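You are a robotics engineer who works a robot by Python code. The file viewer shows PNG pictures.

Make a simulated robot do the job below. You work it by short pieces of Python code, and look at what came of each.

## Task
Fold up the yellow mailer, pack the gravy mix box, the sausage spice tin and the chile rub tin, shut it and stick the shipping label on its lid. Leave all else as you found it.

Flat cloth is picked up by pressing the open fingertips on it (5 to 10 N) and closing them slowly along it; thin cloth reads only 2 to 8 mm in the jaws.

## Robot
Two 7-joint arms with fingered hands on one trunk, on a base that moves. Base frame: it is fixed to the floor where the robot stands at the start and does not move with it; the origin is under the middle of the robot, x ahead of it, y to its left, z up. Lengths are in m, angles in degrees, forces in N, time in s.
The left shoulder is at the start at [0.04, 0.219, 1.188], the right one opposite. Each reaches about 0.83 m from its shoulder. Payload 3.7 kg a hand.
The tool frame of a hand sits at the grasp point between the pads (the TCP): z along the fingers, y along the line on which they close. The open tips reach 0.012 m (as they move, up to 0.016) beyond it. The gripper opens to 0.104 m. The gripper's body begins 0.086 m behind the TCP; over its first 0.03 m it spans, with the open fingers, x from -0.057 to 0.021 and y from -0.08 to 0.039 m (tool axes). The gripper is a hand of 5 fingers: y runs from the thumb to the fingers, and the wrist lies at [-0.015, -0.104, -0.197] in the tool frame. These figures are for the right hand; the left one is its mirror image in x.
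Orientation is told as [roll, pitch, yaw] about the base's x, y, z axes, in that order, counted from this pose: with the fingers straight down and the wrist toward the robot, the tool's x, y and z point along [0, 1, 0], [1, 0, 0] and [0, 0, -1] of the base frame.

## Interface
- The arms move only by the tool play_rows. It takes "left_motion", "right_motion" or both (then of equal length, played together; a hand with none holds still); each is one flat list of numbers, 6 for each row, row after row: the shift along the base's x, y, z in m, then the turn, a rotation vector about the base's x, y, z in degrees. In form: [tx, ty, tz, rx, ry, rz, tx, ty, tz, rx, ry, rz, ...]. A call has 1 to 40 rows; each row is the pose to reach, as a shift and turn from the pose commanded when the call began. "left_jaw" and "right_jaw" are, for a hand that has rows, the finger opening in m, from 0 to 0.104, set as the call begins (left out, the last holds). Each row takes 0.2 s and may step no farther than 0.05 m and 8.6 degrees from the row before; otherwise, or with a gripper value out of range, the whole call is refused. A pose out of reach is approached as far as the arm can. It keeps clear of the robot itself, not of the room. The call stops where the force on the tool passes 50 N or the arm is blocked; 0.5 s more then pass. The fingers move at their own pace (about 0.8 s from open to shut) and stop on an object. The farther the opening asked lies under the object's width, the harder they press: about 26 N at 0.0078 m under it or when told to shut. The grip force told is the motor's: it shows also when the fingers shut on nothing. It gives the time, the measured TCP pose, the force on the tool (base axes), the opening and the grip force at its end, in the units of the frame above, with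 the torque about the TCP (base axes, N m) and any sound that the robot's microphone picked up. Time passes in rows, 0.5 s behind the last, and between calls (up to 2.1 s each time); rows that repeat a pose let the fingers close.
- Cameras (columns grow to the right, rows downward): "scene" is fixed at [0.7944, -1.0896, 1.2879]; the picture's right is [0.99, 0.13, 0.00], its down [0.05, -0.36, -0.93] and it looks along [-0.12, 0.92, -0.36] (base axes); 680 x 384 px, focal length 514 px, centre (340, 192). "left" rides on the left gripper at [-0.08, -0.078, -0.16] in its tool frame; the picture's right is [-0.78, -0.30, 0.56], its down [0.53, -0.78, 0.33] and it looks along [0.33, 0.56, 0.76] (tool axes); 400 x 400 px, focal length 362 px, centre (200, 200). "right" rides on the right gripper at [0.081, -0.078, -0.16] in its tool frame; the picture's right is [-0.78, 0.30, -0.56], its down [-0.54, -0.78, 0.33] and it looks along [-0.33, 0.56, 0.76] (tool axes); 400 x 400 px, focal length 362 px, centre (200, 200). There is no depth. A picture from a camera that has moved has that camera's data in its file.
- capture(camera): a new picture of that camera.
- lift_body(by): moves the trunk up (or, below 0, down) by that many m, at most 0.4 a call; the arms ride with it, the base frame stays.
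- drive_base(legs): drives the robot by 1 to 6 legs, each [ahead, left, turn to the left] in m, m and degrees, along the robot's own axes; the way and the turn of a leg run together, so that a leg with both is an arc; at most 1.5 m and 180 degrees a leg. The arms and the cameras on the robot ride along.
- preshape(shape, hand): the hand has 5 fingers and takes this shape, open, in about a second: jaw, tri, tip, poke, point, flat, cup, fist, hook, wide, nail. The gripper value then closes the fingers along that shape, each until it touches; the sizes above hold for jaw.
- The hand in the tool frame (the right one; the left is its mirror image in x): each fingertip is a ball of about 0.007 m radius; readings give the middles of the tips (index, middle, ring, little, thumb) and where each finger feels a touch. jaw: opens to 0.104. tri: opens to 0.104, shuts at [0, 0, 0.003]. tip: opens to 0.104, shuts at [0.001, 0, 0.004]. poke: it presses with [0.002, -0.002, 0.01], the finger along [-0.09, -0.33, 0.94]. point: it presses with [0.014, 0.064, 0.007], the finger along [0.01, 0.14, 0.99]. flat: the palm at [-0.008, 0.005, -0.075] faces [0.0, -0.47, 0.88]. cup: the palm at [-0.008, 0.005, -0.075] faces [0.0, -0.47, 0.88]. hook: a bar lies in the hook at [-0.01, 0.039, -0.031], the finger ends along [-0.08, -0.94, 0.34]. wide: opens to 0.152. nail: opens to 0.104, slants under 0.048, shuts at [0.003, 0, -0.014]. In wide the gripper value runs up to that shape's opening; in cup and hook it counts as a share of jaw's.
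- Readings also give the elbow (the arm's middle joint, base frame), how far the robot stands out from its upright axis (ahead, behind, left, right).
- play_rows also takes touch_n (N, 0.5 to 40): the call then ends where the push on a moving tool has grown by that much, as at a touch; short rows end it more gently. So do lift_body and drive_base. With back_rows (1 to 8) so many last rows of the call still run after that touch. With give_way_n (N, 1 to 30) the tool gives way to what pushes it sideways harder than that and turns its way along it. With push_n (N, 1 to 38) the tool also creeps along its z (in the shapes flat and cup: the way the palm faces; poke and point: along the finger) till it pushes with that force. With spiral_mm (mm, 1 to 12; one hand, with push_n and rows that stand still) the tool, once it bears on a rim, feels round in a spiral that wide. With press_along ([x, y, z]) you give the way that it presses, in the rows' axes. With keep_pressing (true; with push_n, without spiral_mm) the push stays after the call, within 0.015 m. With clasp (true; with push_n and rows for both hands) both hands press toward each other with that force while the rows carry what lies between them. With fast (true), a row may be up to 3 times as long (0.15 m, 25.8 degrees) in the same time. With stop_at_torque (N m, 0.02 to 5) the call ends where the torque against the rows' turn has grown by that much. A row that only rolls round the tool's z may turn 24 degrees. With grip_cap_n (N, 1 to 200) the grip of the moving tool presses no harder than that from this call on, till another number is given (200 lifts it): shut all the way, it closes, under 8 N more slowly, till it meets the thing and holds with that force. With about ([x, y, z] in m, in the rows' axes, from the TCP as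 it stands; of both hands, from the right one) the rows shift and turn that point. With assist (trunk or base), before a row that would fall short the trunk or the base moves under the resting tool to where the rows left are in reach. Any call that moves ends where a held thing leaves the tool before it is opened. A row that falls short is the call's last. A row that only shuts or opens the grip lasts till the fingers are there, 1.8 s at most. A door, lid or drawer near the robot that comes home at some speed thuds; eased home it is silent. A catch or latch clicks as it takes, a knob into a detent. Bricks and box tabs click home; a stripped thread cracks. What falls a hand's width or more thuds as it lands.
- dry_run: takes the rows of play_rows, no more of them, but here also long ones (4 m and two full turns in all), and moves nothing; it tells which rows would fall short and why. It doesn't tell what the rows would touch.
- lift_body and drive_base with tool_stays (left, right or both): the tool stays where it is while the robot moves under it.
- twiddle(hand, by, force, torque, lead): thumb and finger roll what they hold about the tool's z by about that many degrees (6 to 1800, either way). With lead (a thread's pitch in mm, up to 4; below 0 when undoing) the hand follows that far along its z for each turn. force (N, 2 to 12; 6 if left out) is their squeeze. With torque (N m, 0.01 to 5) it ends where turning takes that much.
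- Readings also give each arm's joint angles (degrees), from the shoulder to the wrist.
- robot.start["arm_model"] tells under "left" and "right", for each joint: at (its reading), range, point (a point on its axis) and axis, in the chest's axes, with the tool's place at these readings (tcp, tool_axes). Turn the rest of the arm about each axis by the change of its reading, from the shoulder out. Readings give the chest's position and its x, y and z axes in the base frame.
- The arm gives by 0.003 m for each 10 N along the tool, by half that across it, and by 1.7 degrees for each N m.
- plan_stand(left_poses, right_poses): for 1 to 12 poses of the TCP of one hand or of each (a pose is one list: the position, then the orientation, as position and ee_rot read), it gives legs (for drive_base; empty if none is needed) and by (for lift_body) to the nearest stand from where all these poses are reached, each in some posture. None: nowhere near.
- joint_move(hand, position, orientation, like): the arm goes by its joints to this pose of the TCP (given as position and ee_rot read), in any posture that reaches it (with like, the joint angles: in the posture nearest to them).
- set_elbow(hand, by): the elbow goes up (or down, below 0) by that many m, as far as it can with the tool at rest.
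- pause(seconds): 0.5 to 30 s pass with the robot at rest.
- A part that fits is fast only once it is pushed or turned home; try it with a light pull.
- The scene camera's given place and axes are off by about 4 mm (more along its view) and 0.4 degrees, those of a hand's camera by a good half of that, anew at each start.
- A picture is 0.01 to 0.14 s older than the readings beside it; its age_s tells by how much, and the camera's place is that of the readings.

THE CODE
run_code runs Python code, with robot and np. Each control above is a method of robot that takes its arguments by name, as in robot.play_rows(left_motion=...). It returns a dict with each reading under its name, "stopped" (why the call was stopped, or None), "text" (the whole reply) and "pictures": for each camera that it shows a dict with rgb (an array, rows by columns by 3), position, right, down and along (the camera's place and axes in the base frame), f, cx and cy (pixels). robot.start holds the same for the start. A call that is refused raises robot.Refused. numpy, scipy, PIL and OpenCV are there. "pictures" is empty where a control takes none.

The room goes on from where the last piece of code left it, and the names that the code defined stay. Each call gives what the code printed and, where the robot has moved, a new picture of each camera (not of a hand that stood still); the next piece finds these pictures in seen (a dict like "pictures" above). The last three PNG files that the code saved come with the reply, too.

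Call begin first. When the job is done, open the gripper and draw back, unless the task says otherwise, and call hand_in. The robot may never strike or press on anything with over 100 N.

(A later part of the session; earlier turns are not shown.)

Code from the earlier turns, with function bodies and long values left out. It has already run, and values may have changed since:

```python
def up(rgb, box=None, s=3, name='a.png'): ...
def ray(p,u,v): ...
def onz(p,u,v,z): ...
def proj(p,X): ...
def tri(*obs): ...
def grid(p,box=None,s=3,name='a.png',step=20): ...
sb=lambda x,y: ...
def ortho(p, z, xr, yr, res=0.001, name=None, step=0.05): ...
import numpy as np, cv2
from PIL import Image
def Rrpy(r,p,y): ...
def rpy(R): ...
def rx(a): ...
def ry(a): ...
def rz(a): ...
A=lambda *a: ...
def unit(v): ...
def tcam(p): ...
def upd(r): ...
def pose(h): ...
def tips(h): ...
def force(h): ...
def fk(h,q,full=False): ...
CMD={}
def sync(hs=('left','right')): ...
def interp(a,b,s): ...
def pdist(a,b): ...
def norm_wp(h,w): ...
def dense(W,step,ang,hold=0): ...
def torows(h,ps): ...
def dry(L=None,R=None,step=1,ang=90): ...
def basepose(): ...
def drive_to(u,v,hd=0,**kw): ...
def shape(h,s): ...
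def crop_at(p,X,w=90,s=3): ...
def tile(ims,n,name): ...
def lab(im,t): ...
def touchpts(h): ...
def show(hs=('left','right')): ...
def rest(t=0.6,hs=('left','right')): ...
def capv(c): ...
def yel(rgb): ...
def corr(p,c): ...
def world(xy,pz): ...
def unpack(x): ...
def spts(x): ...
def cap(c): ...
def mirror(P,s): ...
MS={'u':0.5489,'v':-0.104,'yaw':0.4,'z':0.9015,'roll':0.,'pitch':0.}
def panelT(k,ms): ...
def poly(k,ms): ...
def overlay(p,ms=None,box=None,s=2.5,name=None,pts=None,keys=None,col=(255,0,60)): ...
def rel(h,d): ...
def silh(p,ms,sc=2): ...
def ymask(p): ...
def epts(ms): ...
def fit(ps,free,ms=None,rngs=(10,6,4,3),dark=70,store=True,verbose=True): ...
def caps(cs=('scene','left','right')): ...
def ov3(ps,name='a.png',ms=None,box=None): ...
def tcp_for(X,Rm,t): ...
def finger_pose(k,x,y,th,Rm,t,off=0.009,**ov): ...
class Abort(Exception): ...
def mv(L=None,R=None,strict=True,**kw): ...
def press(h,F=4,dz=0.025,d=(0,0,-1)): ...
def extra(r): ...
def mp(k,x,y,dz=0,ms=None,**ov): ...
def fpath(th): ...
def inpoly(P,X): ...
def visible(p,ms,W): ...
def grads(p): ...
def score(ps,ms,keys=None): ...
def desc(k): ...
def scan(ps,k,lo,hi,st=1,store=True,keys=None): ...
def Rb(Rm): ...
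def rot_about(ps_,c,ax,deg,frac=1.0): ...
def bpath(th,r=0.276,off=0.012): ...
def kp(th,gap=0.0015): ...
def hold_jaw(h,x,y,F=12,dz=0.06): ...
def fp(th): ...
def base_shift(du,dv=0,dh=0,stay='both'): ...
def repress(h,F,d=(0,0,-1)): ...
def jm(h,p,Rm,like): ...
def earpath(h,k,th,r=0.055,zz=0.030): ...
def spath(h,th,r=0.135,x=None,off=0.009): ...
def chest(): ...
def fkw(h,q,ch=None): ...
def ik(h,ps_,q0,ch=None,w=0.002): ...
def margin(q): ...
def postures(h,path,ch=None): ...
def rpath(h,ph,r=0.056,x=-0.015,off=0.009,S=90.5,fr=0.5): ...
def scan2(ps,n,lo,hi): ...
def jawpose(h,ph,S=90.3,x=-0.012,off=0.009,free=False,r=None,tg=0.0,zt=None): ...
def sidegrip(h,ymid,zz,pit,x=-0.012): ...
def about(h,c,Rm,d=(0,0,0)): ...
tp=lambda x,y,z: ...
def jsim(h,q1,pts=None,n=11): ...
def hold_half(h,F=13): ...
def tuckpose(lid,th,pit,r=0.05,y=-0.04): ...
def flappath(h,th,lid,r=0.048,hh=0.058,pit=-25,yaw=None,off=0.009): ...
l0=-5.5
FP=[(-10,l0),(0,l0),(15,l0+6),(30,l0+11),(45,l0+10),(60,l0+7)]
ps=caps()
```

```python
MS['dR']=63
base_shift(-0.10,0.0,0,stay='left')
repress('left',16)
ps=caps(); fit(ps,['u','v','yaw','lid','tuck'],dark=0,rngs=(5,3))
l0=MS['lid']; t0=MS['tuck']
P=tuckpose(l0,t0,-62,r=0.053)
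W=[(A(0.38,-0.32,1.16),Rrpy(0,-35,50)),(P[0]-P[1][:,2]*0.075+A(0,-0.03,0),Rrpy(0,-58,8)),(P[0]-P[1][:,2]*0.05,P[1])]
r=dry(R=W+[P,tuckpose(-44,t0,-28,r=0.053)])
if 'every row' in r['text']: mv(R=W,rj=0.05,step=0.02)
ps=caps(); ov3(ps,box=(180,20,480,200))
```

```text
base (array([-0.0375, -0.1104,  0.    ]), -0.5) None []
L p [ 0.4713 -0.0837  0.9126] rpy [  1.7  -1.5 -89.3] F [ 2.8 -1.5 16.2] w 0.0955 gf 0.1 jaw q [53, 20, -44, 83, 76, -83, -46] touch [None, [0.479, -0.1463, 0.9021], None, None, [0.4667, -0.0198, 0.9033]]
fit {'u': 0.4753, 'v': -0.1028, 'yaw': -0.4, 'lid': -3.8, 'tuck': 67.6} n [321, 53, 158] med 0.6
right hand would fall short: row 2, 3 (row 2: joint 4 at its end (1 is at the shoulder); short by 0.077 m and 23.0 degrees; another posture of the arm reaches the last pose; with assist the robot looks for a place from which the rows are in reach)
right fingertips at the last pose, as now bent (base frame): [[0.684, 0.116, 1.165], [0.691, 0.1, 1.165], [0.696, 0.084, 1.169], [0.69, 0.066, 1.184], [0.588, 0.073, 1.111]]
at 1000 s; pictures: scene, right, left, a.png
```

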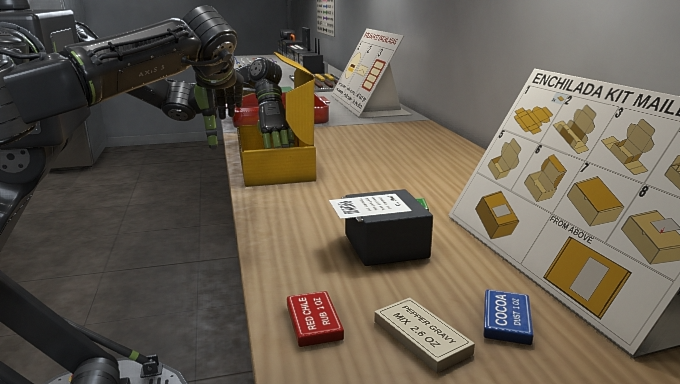

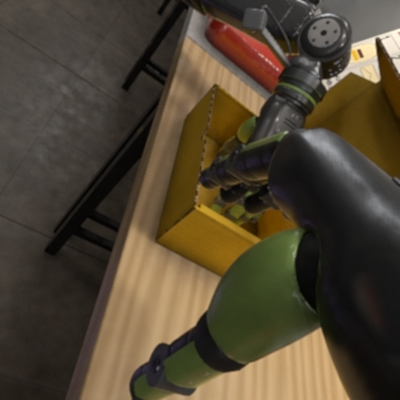

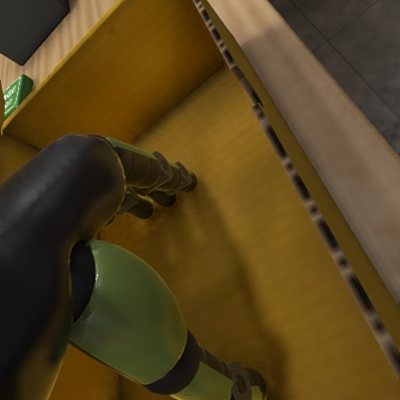

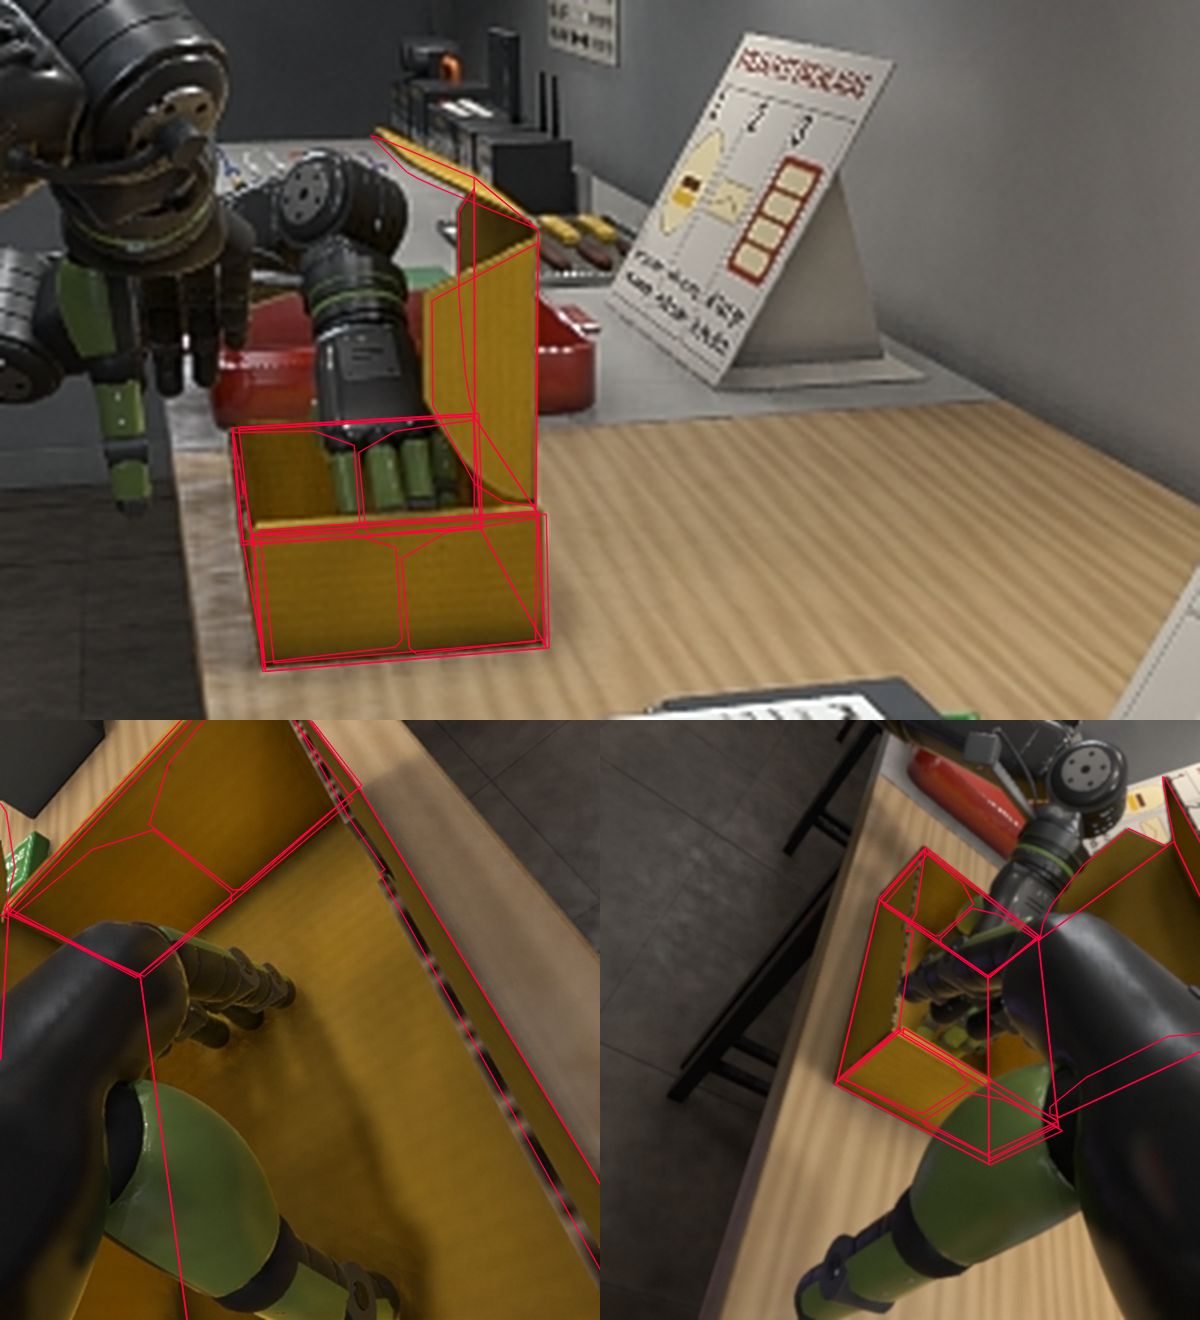

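```python
Rm=Rrpy(0,-3,62)
W=[(A(0.37,-0.28,1.125),Rm),(A(0.405,-0.185,1.122),Rm)]
r=dry(R=W+[A(0.555,-0.185,1.122)])
mv(R=W,rj=0.01,step=0.02)
mv(R=[A(0.555,-0.185,1.122)],step=0.01,hold=2)
p1=caps(); MS.update(lid=-34,B=87); fit(p1,['lid','B','tuck'],dark=0,rngs=(12,8,5,3)); ov3(p1,name='b.png',box=(180,20,480,200))
mv(R=[A(0.44,-0.20,1.125),(A(0.42,-0.27,1.11),Rrpy(0,-3,75))],step=0.015)
ps=caps(); MS.update(lid=-22); fit(ps,['lid','B','tuck','dR'],dark=0,rngs=(12,8,5,3)); ov3(ps,box=(180,20,480,200))
```

```text
every row is in reach
right fingertips at the last pose, as now bent (base frame): [[0.585, 0.085, 1.12], [0.602, 0.084, 1.12], [0.619, 0.083, 1.124], [0.633, 0.077, 1.142], [0.577, -0.031, 1.116]]
R p [ 0.4043 -0.1852  1.1225] rpy [ 0.2 -2.8 61.8] F [ 0.3 -0.6 -0.1] w 0.0104 gf 0.0 jaw q [97, 45, -74, 110, 98, -68, 6] touch None
R p [ 0.5557 -0.1847  1.1206] rpy [ 0.1 -2.8 61.9] F [-1.2  0.4 -0.2] w 0.0102 gf 0.0 jaw q [94, 27, -73, 69, 100, -72, -20] touch [None, None, None, [0.6155, -0.1894, 1.1796], None]
fit {'lid': -24.0, 'B': 85.8, 'tuck': 41.8} n [286, 63, 74] med 0.59
R p [ 0.4201 -0.2718  1.1086] rpy [ 0.  -3.1 74.8] F [0.  0.1 0.2] w 0.0102 gf 0.1 jaw q [90, 53, -69, 101, 112, -75, -26] touch None
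fit {'lid': -10.6, 'B': 85.9, 'tuck': 55.6, 'dR': 73.0} n [319, 61, 166] med 0.72
at 1014 s; pictures: scene, right, b.png, a.png
```

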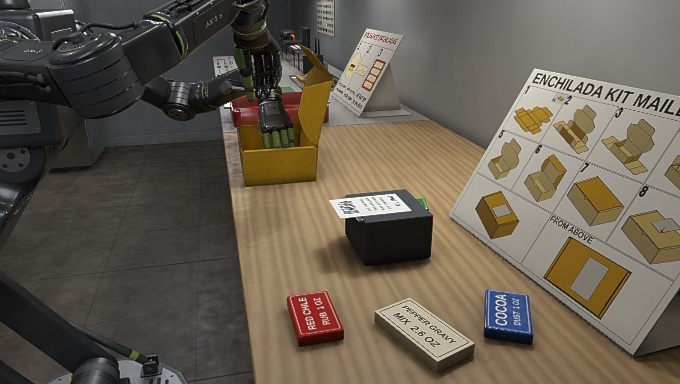

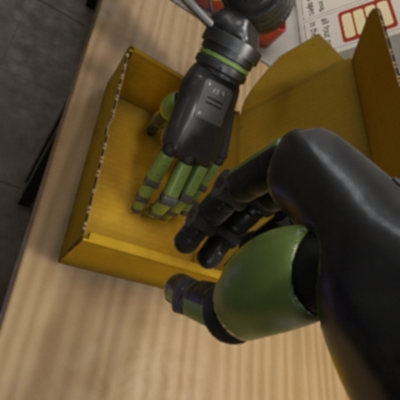

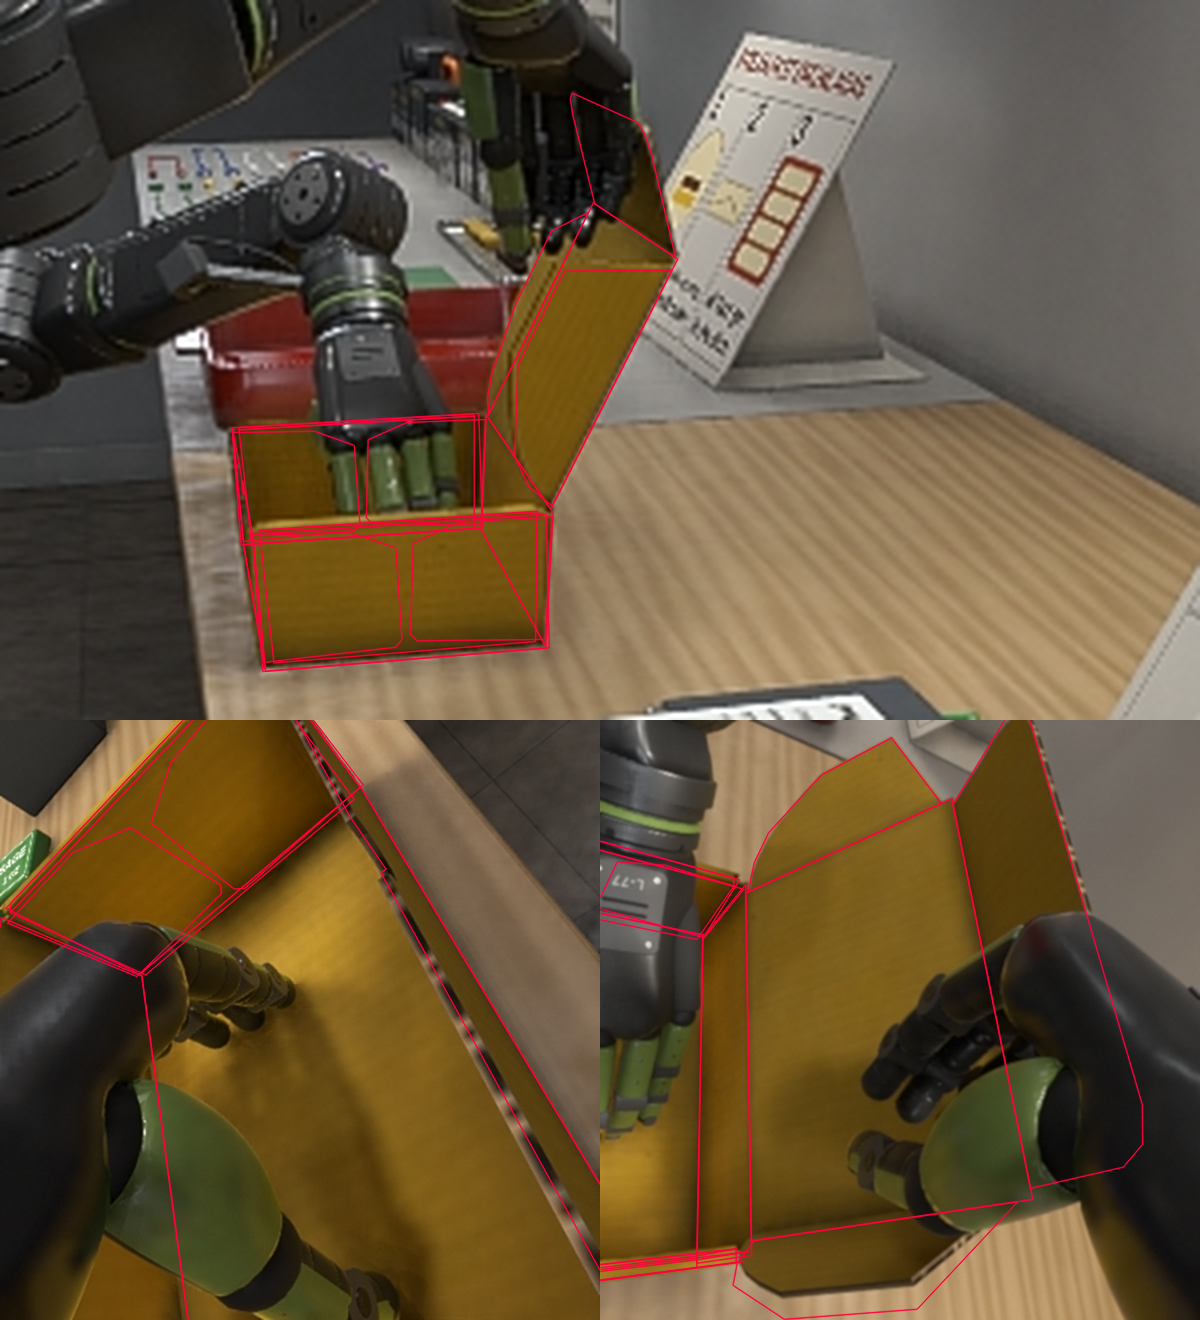

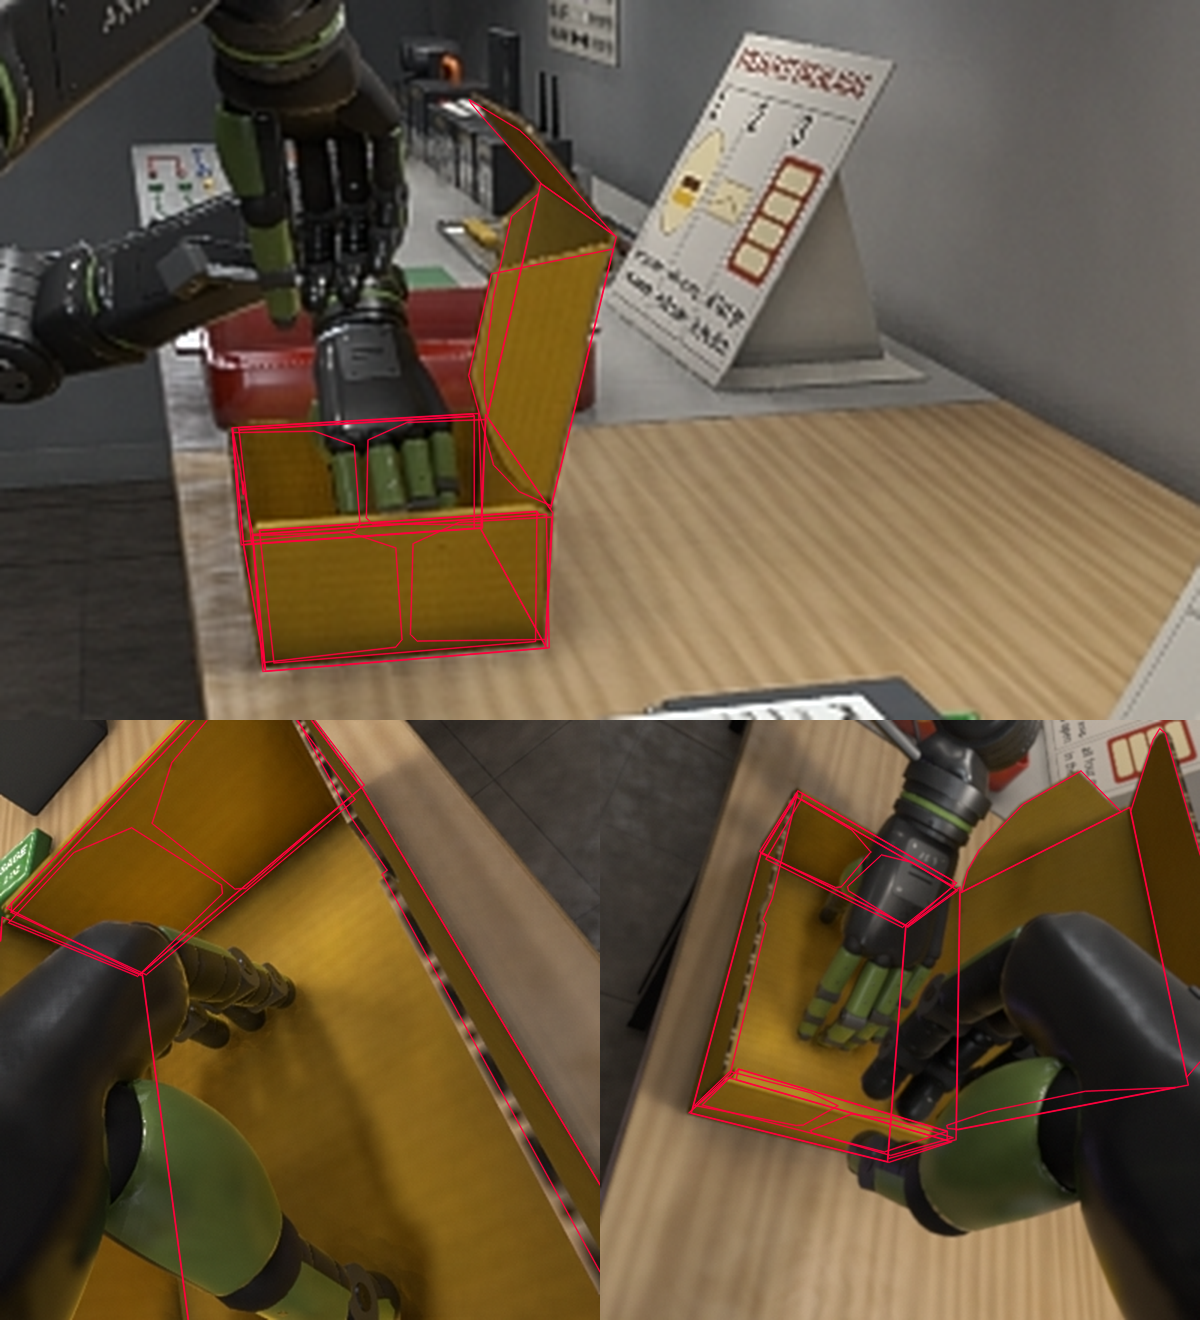

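```python
sync('left')
mv(L=[rel('left',(0,0,0.02))],step=0.008,quiet=True,strict=False); sync('left')
p=CMD['left'][0]
mv(L=[A(p[0]-0.02,p[1],0.94),A(p[0]-0.025,p[1],1.01),A(0.43,0.0,1.04),(A(0.45,0.16,1.10),Rrpy(0,-20,-82))],step=0.02)
X=mp('base',-0.034,-0.022); Rm=Rb(Rrpy(0,-1.2,88))
mv(R=[(A(0.41,-0.20,1.06),Rm),A(X[0],X[1],1.02)],rj=0.104,step=0.02,quiet=True)
mv(R=[A(X[0],X[1],0.924)],step=0.015,quiet=True)
press('right',18)
shape('left','point')
base_shift(0.10,0.03,0,stay='both'); repress('right',18)
ps=caps(); fit(ps,['u','v','yaw','lid','tuck'],dark=0,rngs=(5,3)); ov3(ps,box=(180,20,480,200))
l0=MS['lid']
FP=[(-25,l0),(-10,l0),(0,l0),(15,l0+6),(30,l0+11),(45,l0+11),(60,l0+10),(72,l0+8),(84,l0+6),(92,l0+4)]
PP=[flappath('left',*a) for a in FP]
postures('left',PP)
W=[(PP[0][0]+A(-0.06,0.075,0.04),PP[0][1]),(PP[0][0]+A(0,0.07,0.02),PP[0][1]),PP[0]]
print([w[0].round(3) for w in W]); r=dry(L=W+PP[1:])
```

```text
L p [0.4505 0.1619 1.1007] rpy [ -0.1 -20.2 -82.2] F [ 0.4 -0.1 -0.4] w 0.1001 gf 0.1 jaw q [56, 46, -14, 81, 107, -102, -51] touch None
R p [ 0.4412 -0.1244  0.9122] rpy [-0.5 -1.9 87.4] F [-2.1 -4.1 17.6] w 0.0978 gf 0.1 jaw q [74, 30, -81, 90, 97, -57, -36] touch [None, [0.4526, -0.0627, 0.9036], None, None, [0.4376, -0.1858, 0.9025]]
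left point []
base (array([ 0.0653, -0.0806,  0.    ]), -0.40000000000000213) None []
R p [ 0.4429 -0.1237  0.9125] rpy [-1.  -1.5 87.3] F [-1.2 -0.6 18.2] w 0.0955 gf 0.1 jaw q [72, 43, -84, 115, 87, -53, -20] touch [None, [0.4527, -0.0626, 0.9031], None, None, [0.4363, -0.1866, 0.9028]]
fit {'u': 0.4763, 'v': -0.0974, 'yaw': -0.2, 'lid': -10.5, 'tuck': 53.9} n [288, 200, 35] med 0.5
[  57.   19.   -4.   56.   82. -109.  -73.] -> [  37.   19.    4.   97.   84. -105.  -47.] margin 4 True elbow [0.37 0.24 1.04] [0.3  0.24 0.96]
[ 61.  31. -30.  56. 106. -96. -74.] -> [ 42.  44. -24.  97. 106. -79. -49.] margin 19 True elbow [0.35 0.29 1.07] [0.28 0.35 1.02]
[  58.   26.  -18.   56.   95. -102.  -73.] -> [ 38.  33. -10.  97.  96. -91. -47.] margin 13 True elbow [0.36 0.27 1.05] [0.28 0.31 0.99]
[ 66.  36. -46.  56. 118. -89. -77.] -> [ 52.  54. -42.  97. 118. -67. -55.] margin 26 True elbow [0.35 0.31 1.09] [0.27 0.39 1.08]
[ 72.  40. -62.  56. -49.  84.  99.] -> [ 65.  59. -62.  97. -51.  59. 120.] margin 31 True elbow [0.35 0.33 1.12] [0.27 0.4  1.12]
[ 60.  30. -27.  56. 103. -97. -74.] -> [ 40.  41. -20.  97. 103. -82. -49.] margin 17 True elbow [0.36 0.29 1.06] [0.28 0.34 1.01]
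[ 65.  36. -45.  56. -63.  90. 103.] -> [ 51.  53. -41.  97. -63.  68. 126.] margin 25 True elbow [0.35 0.31 1.09] [0.27 0.38 1.07]
[  57.   20.   -6.   56.   84. -108.  -73.] -> [  37.   21.    2.   97.   86. -103.  -47.] margin 5 True elbow [0.36 0.25 1.04] [0.3  0.25 0.96]
[array([0.558, 0.183, 1.042]), array([0.618, 0.178, 1.022]), array([0.618, 0.108, 1.002])]
every row is in reach
left fingertips at the last pose, as now bent (base frame): [[0.482, 0.206, 1.045], [0.461, 0.294, 1.067], [0.472, 0.304, 1.072], [0.482, 0.312, 1.075], [0.459, 0.239, 1.056]]
at 1042 s; pictures: scene, right, left, a.png
```

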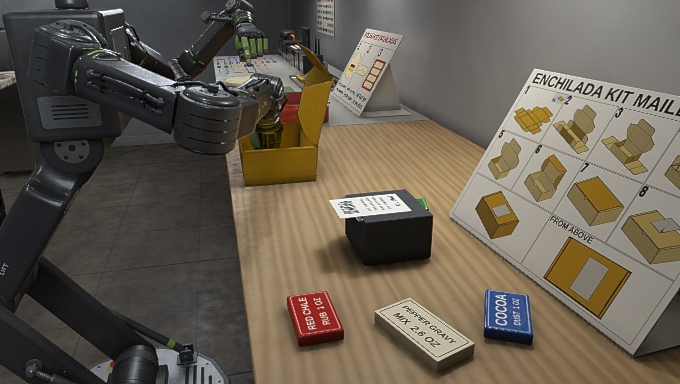

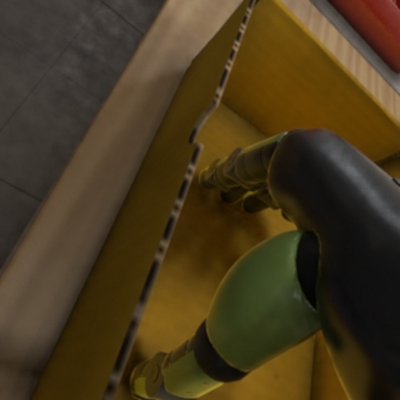

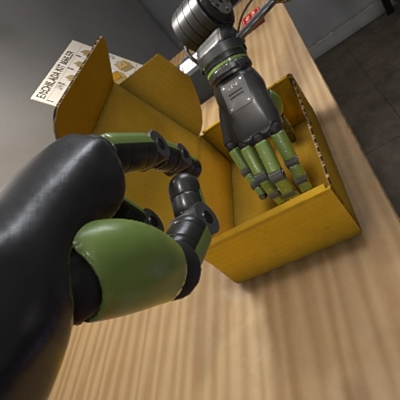

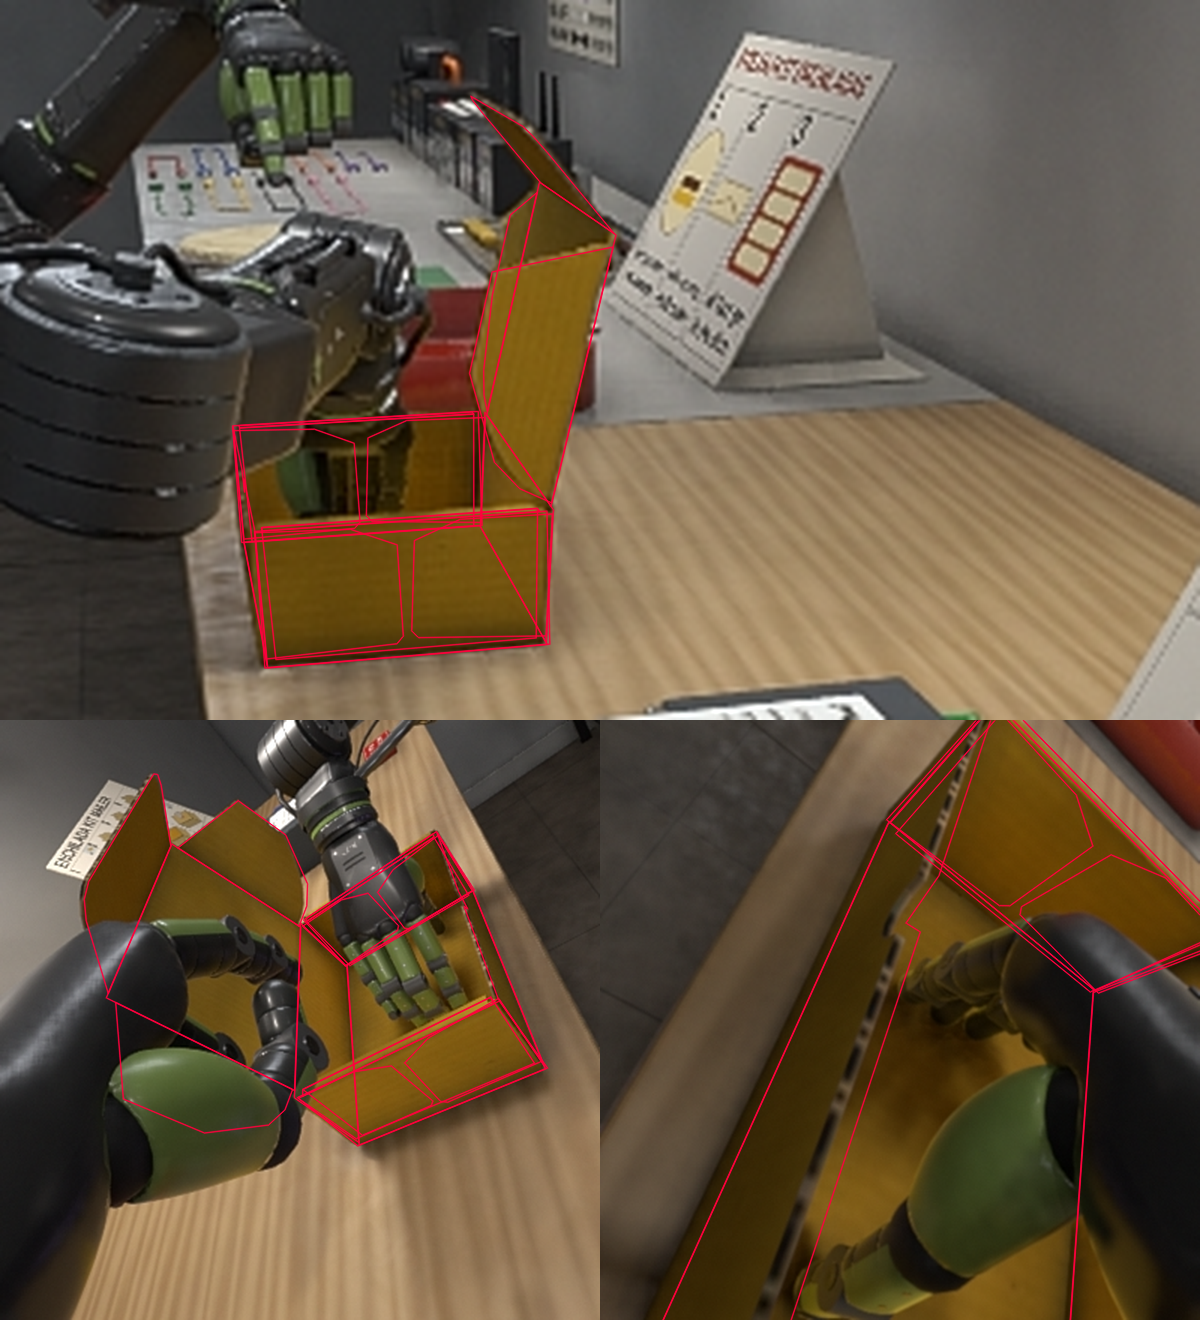

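```python
mv(L=W,step=0.02)
mv(L=PP[1:],step=0.006,hold=1)
p1=caps(); MS.update(dL=88,lid=l0+2,B=89); fit(p1,['lid','dL','B'],dark=0,rngs=(10,8,5,3)); ov3(p1,name='b.png',box=(180,20,480,200))
mv(L=[flappath('left',*a) for a in [(80,l0+3),(65,l0+3),(50,l0+3),(38,l0+3)]],step=0.008)
mv(L=[rel('left',(-0.03,0.06,0.03)),(A(0.46,0.15,1.09),Rrpy(0,-18,-80))],step=0.02)
ps=caps(); MS.update(dL=62); fit(ps,['lid','dL','B','tuck'],dark=0,rngs=(10,8,5,3)); ov3(ps,box=(180,20,480,200)); show()
```

```text
L p [0.6186 0.1081 1.0012] rpy [ -0.1 -25.1 -92.5] F [ 0.4  0.4 -0.5] w 0.0959 gf 0.0 point q [59, 30, -26, 57, 103, -98, -74] touch None
L p [0.5304 0.0776 1.0181] rpy [ -0.4 -25.1 -82.8] F [-0.2  1.5  0. ] w 0.0959 gf 0.0 point q [40, 41, -19, 97, 103, -83, -48] touch [[0.5198, 0.0115, 1.0436], None, None, None, None]
fit {'lid': -7.9, 'dL': 103.3, 'B': 91.4} n [294, 95, 36] med 0.74
L p [0.5512 0.1115 1.0116] rpy [ -0.4 -25.3 -90.2] F [ 0.4 -0.1 -0.6] w 0.0 gf 0.0 point q [46, 39, -21, 82, 108, -93, -61] touch None
L p [0.4601 0.1506 1.0907] rpy [ -0.  -17.9 -80.3] F [ 0.2 -0.4  0.1] w 0.0 gf 0.1 point q [40, 57, -10, 109, 114, -88, -38] touch None
fit {'lid': -6.2, 'dL': 36.2, 'B': 91.8, 'tuck': 55.2} n [294, 178, 34] med 0.65
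L p [0.4601 0.1506 1.0907] rpy [ -0.  -17.9 -80.3] F [ 0.2 -0.4  0.1] w 0.0 gf 0.1 point q [40, 57, -10, 109, 114, -88, -38] touch None
R p [ 0.4433 -0.1237  0.9126] rpy [-0.9 -1.7 87.3] F [-2.5 -0.6 17.4] w 0.0944 gf 0.2 jaw q [72, 43, -84, 116, 87, -53, -20] touch [None, [0.4532, -0.0622, 0.9032], None, None, [0.4374, -0.1877, 0.902]]
at 1060 s; pictures: scene, left, b.png, a.png
```

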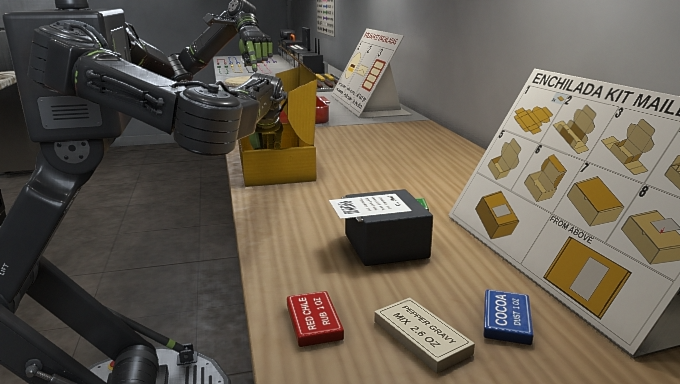

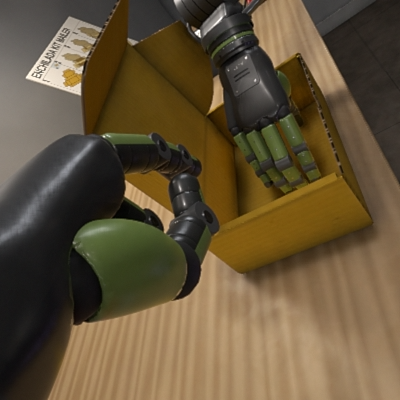

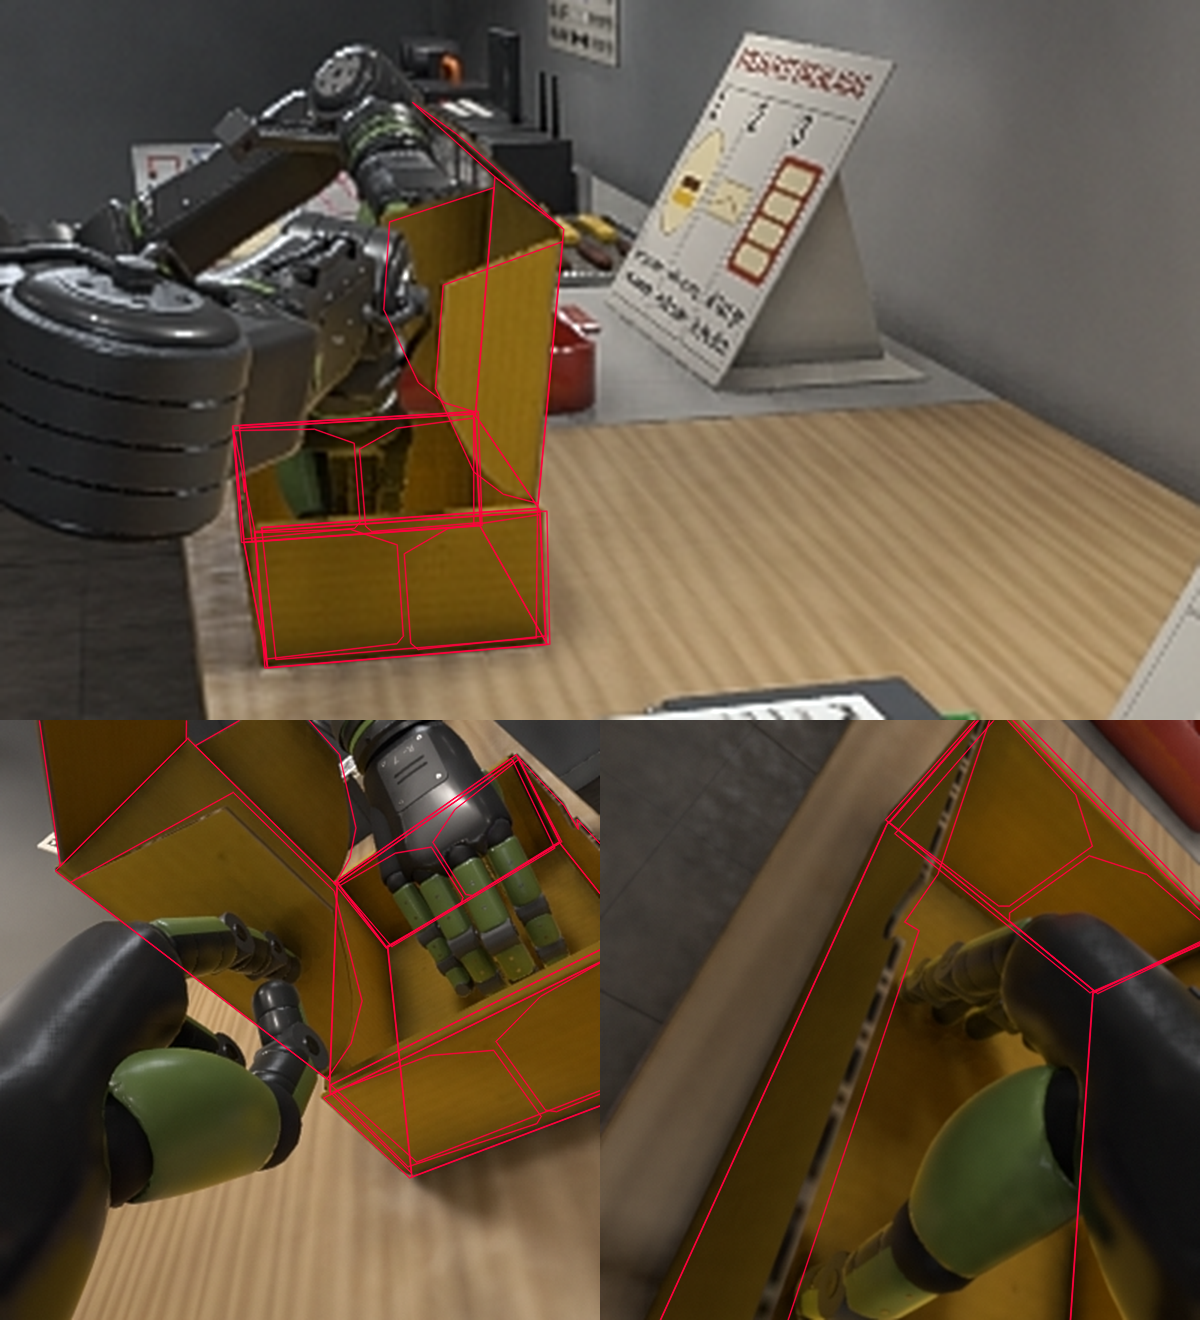

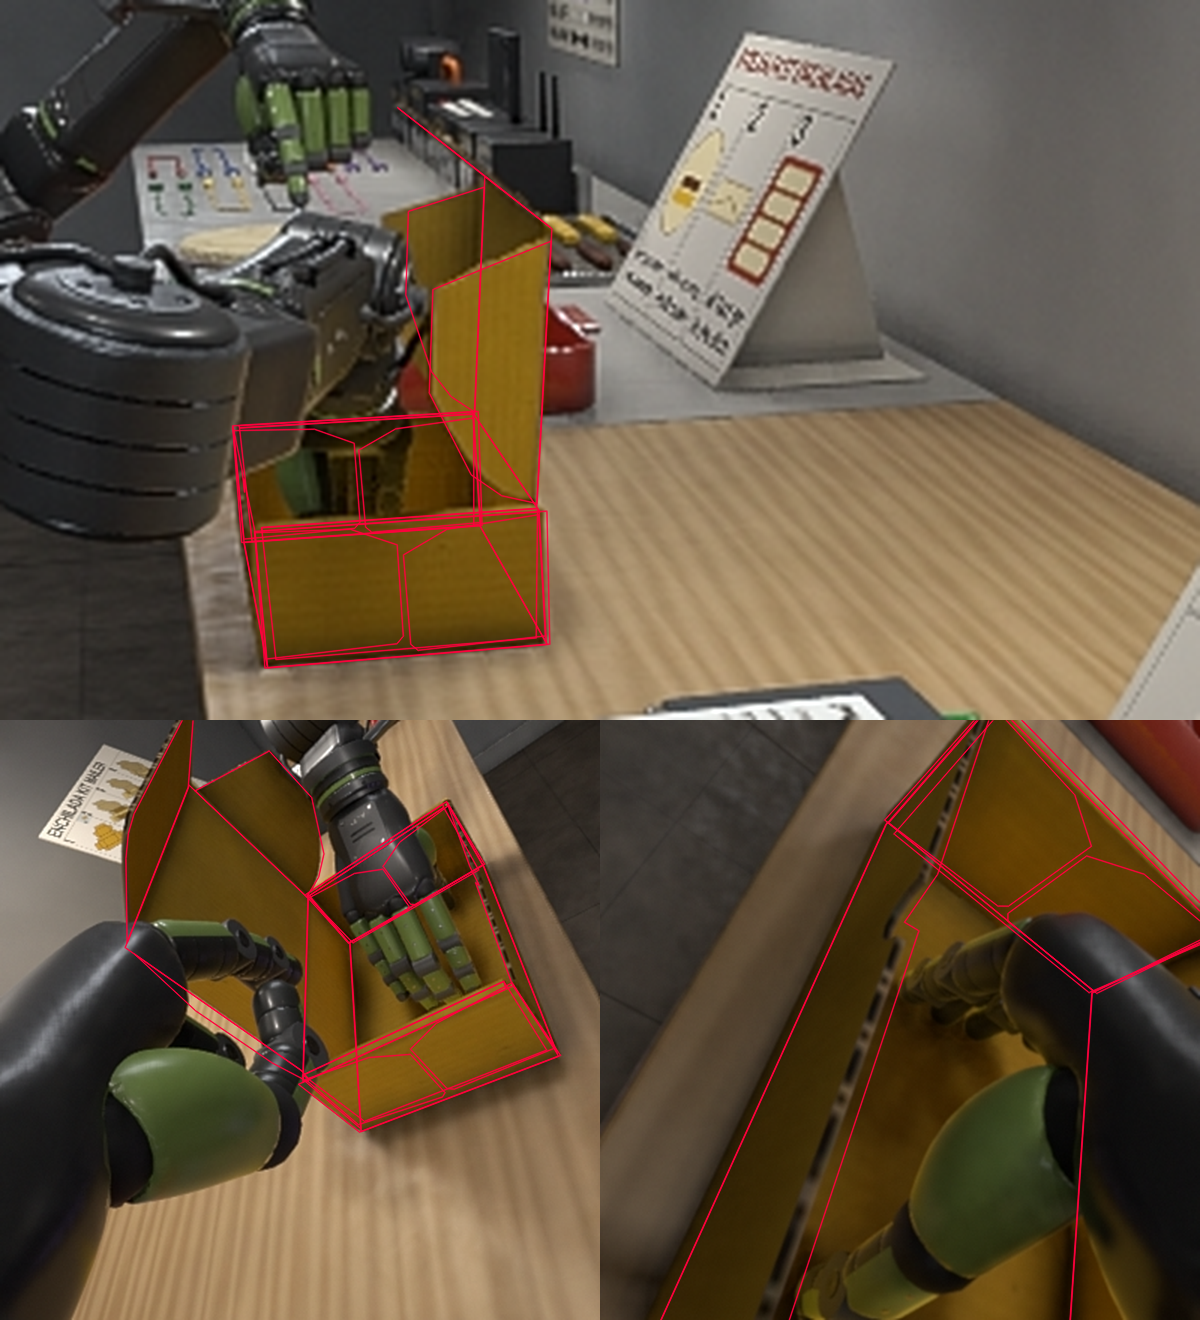

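```python
MS['dL']=66
sync('right')
mv(R=[rel('right',(0,0,0.02))],step=0.008,quiet=True,strict=False); sync('right')
p=CMD['right'][0]
mv(R=[A(p[0]-0.008,p[1],0.935),A(p[0]-0.010,p[1],1.005),A(0.39,-0.15,1.03),(A(0.38,-0.28,1.08),Rrpy(0,-8,65))],step=0.015)
mv(L=[(A(0.36,0.18,1.10),Rrpy(0,-10,-65))],step=0.02)
base_shift(-0.10,-0.03,0,stay='both')
ps=caps(); fit(ps,['u','v','yaw','lid','B','tuck','F'],dark=0,rngs=(5,4,3)); scan(ps,'dL',40,90); scan(ps,'dR',40,90); ov3(ps,box=(180,20,480,200)); show()
```

```text
R p [ 0.3826 -0.2789  1.0778] rpy [-0.3 -8.2 65. ] F [ 0.7 -0.5  0.4] w 0.1033 gf 0.0 jaw q [82, 85, -64, 136, 113, -59, -14] touch None
L p [0.3601 0.1782 1.0997] rpy [ -0.2 -10.  -65.1] F [ 0.6 -0.3 -0.3] w 0.0 gf 0.1 point q [8, 67, 29, 132, 115, -88, -18] touch None
base (array([-0.0352, -0.1118,  0.    ]), -0.40000000000000213) None []
fit {'u': 0.4746, 'v': -0.099, 'yaw': -0.8, 'lid': -3.7, 'B': 89.7, 'tuck': 53.5, 'F': 89.4} n [376, 168, 139] med 0.52
scan dL [(62.0, 13.6), (56.0, 13.1), (58.0, 13.1), (69.0, 12.7)] med 11.8
scan dR [(70.0, 9.6), (79.0, 8.5), (89.0, 8.3), (84.0, 8.3)] med 8.2
L p [0.3652 0.1778 1.0991] rpy [ -0.3  -9.9 -65.3] F [ 0.5  0.5 -0.6] w 0.0 gf 0.0 point q [36, 70, -8, 111, 111, -84, -31] touch None
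R p [ 0.3819 -0.2778  1.0777] rpy [-0.3 -8.1 64.9] F [-0.4 -0.4  0.2] w 0.1033 gf 0.0 jaw q [81, 66, -66, 119, 104, -61, -14] touch None
at 1073 s; pictures: scene, right, left, a.png
```

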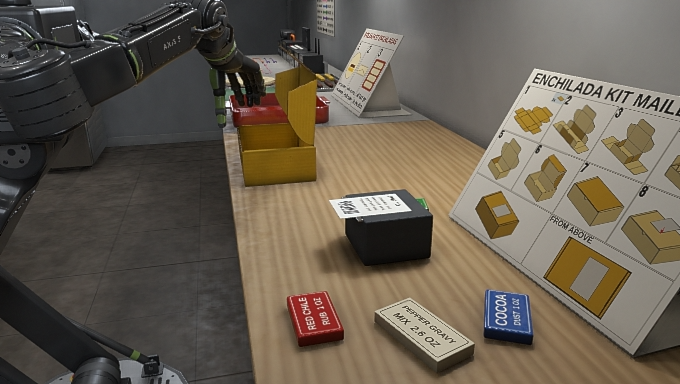

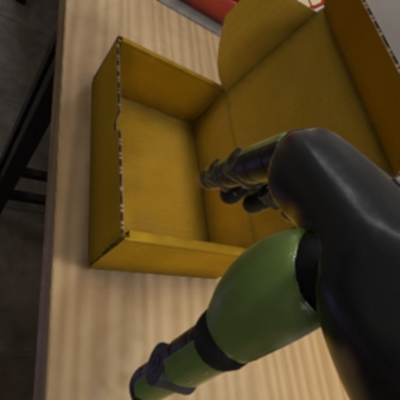

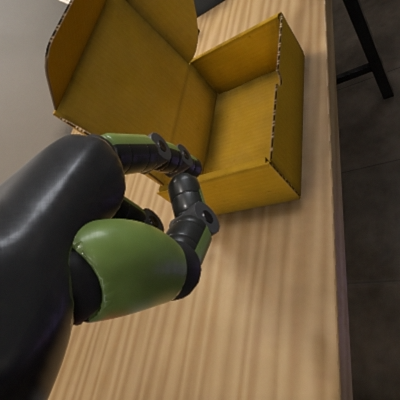

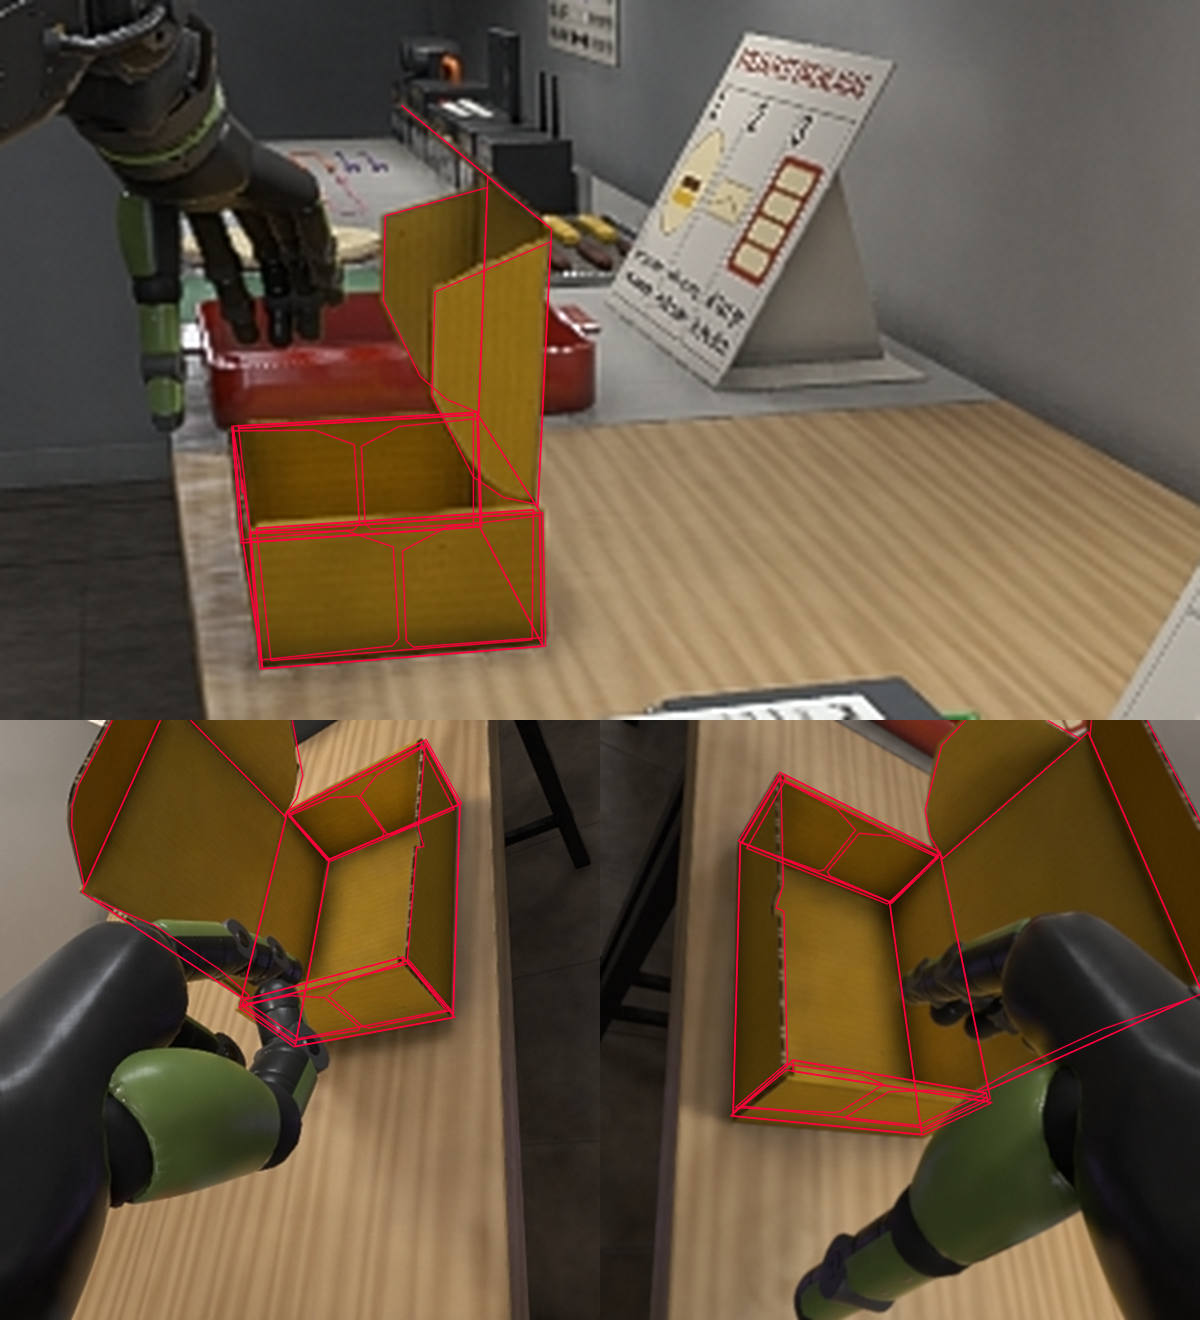

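```python
MSbox=dict(MS)
mv(L=[(A(0.27,0.18,1.10),Rrpy(0,-10,-60))],R=[(A(0.33,-0.33,1.13),Rrpy(0,-8,55))],step=0.02)
drive_to(-0.06,-0.52,0)
# camera looking down on the goods
mv(R=[(A(0.47,-0.78,1.14),Rrpy(0,8,25))],step=0.02)
pr=cap('right'); pscn=cap('scene')
print(pr['position'],pr['along'])
im1=ortho(pr,0.92,(0.38,0.80),(-0.95,-0.55),res=0.0007)
im2=ortho(pscn,0.92,(0.38,0.80),(-0.95,-0.55),res=0.0007)
Image.fromarray(np.hstack([im1,im2])).save('a.png')
```

```text
L p [0.2719 0.178  1.1021] rpy [ -0.4 -10.1 -60.4] F [-0.3 -0.1  0.1] w 0.0 gf 0.0 point q [2, 65, 36, 129, 113, -91, -20] touch None
R p [ 0.3323 -0.3295  1.1272] rpy [-0.5 -8.2 54.9] F [ 0.2 -0.1  0.2] w 0.1033 gf 0.0 jaw q [86, 80, -60, 128, 109, -66, -5] touch None
base (array([-0.0565, -0.5258,  0.    ]), -1.0) None []
R p [ 0.4704 -0.7815  1.138 ] rpy [ 0.4  8.2 24.8] F [ 0.4 -0.3 -0.8] w 0.1033 gf 0.0 jaw q [97, 50, -70, 89, 88, -87, 13] touch None
[ 0.3881 -0.7309  1.3089] [ 0.5364 -0.1115 -0.8366]
at 1080 s; pictures: scene, right, left, a.png
```

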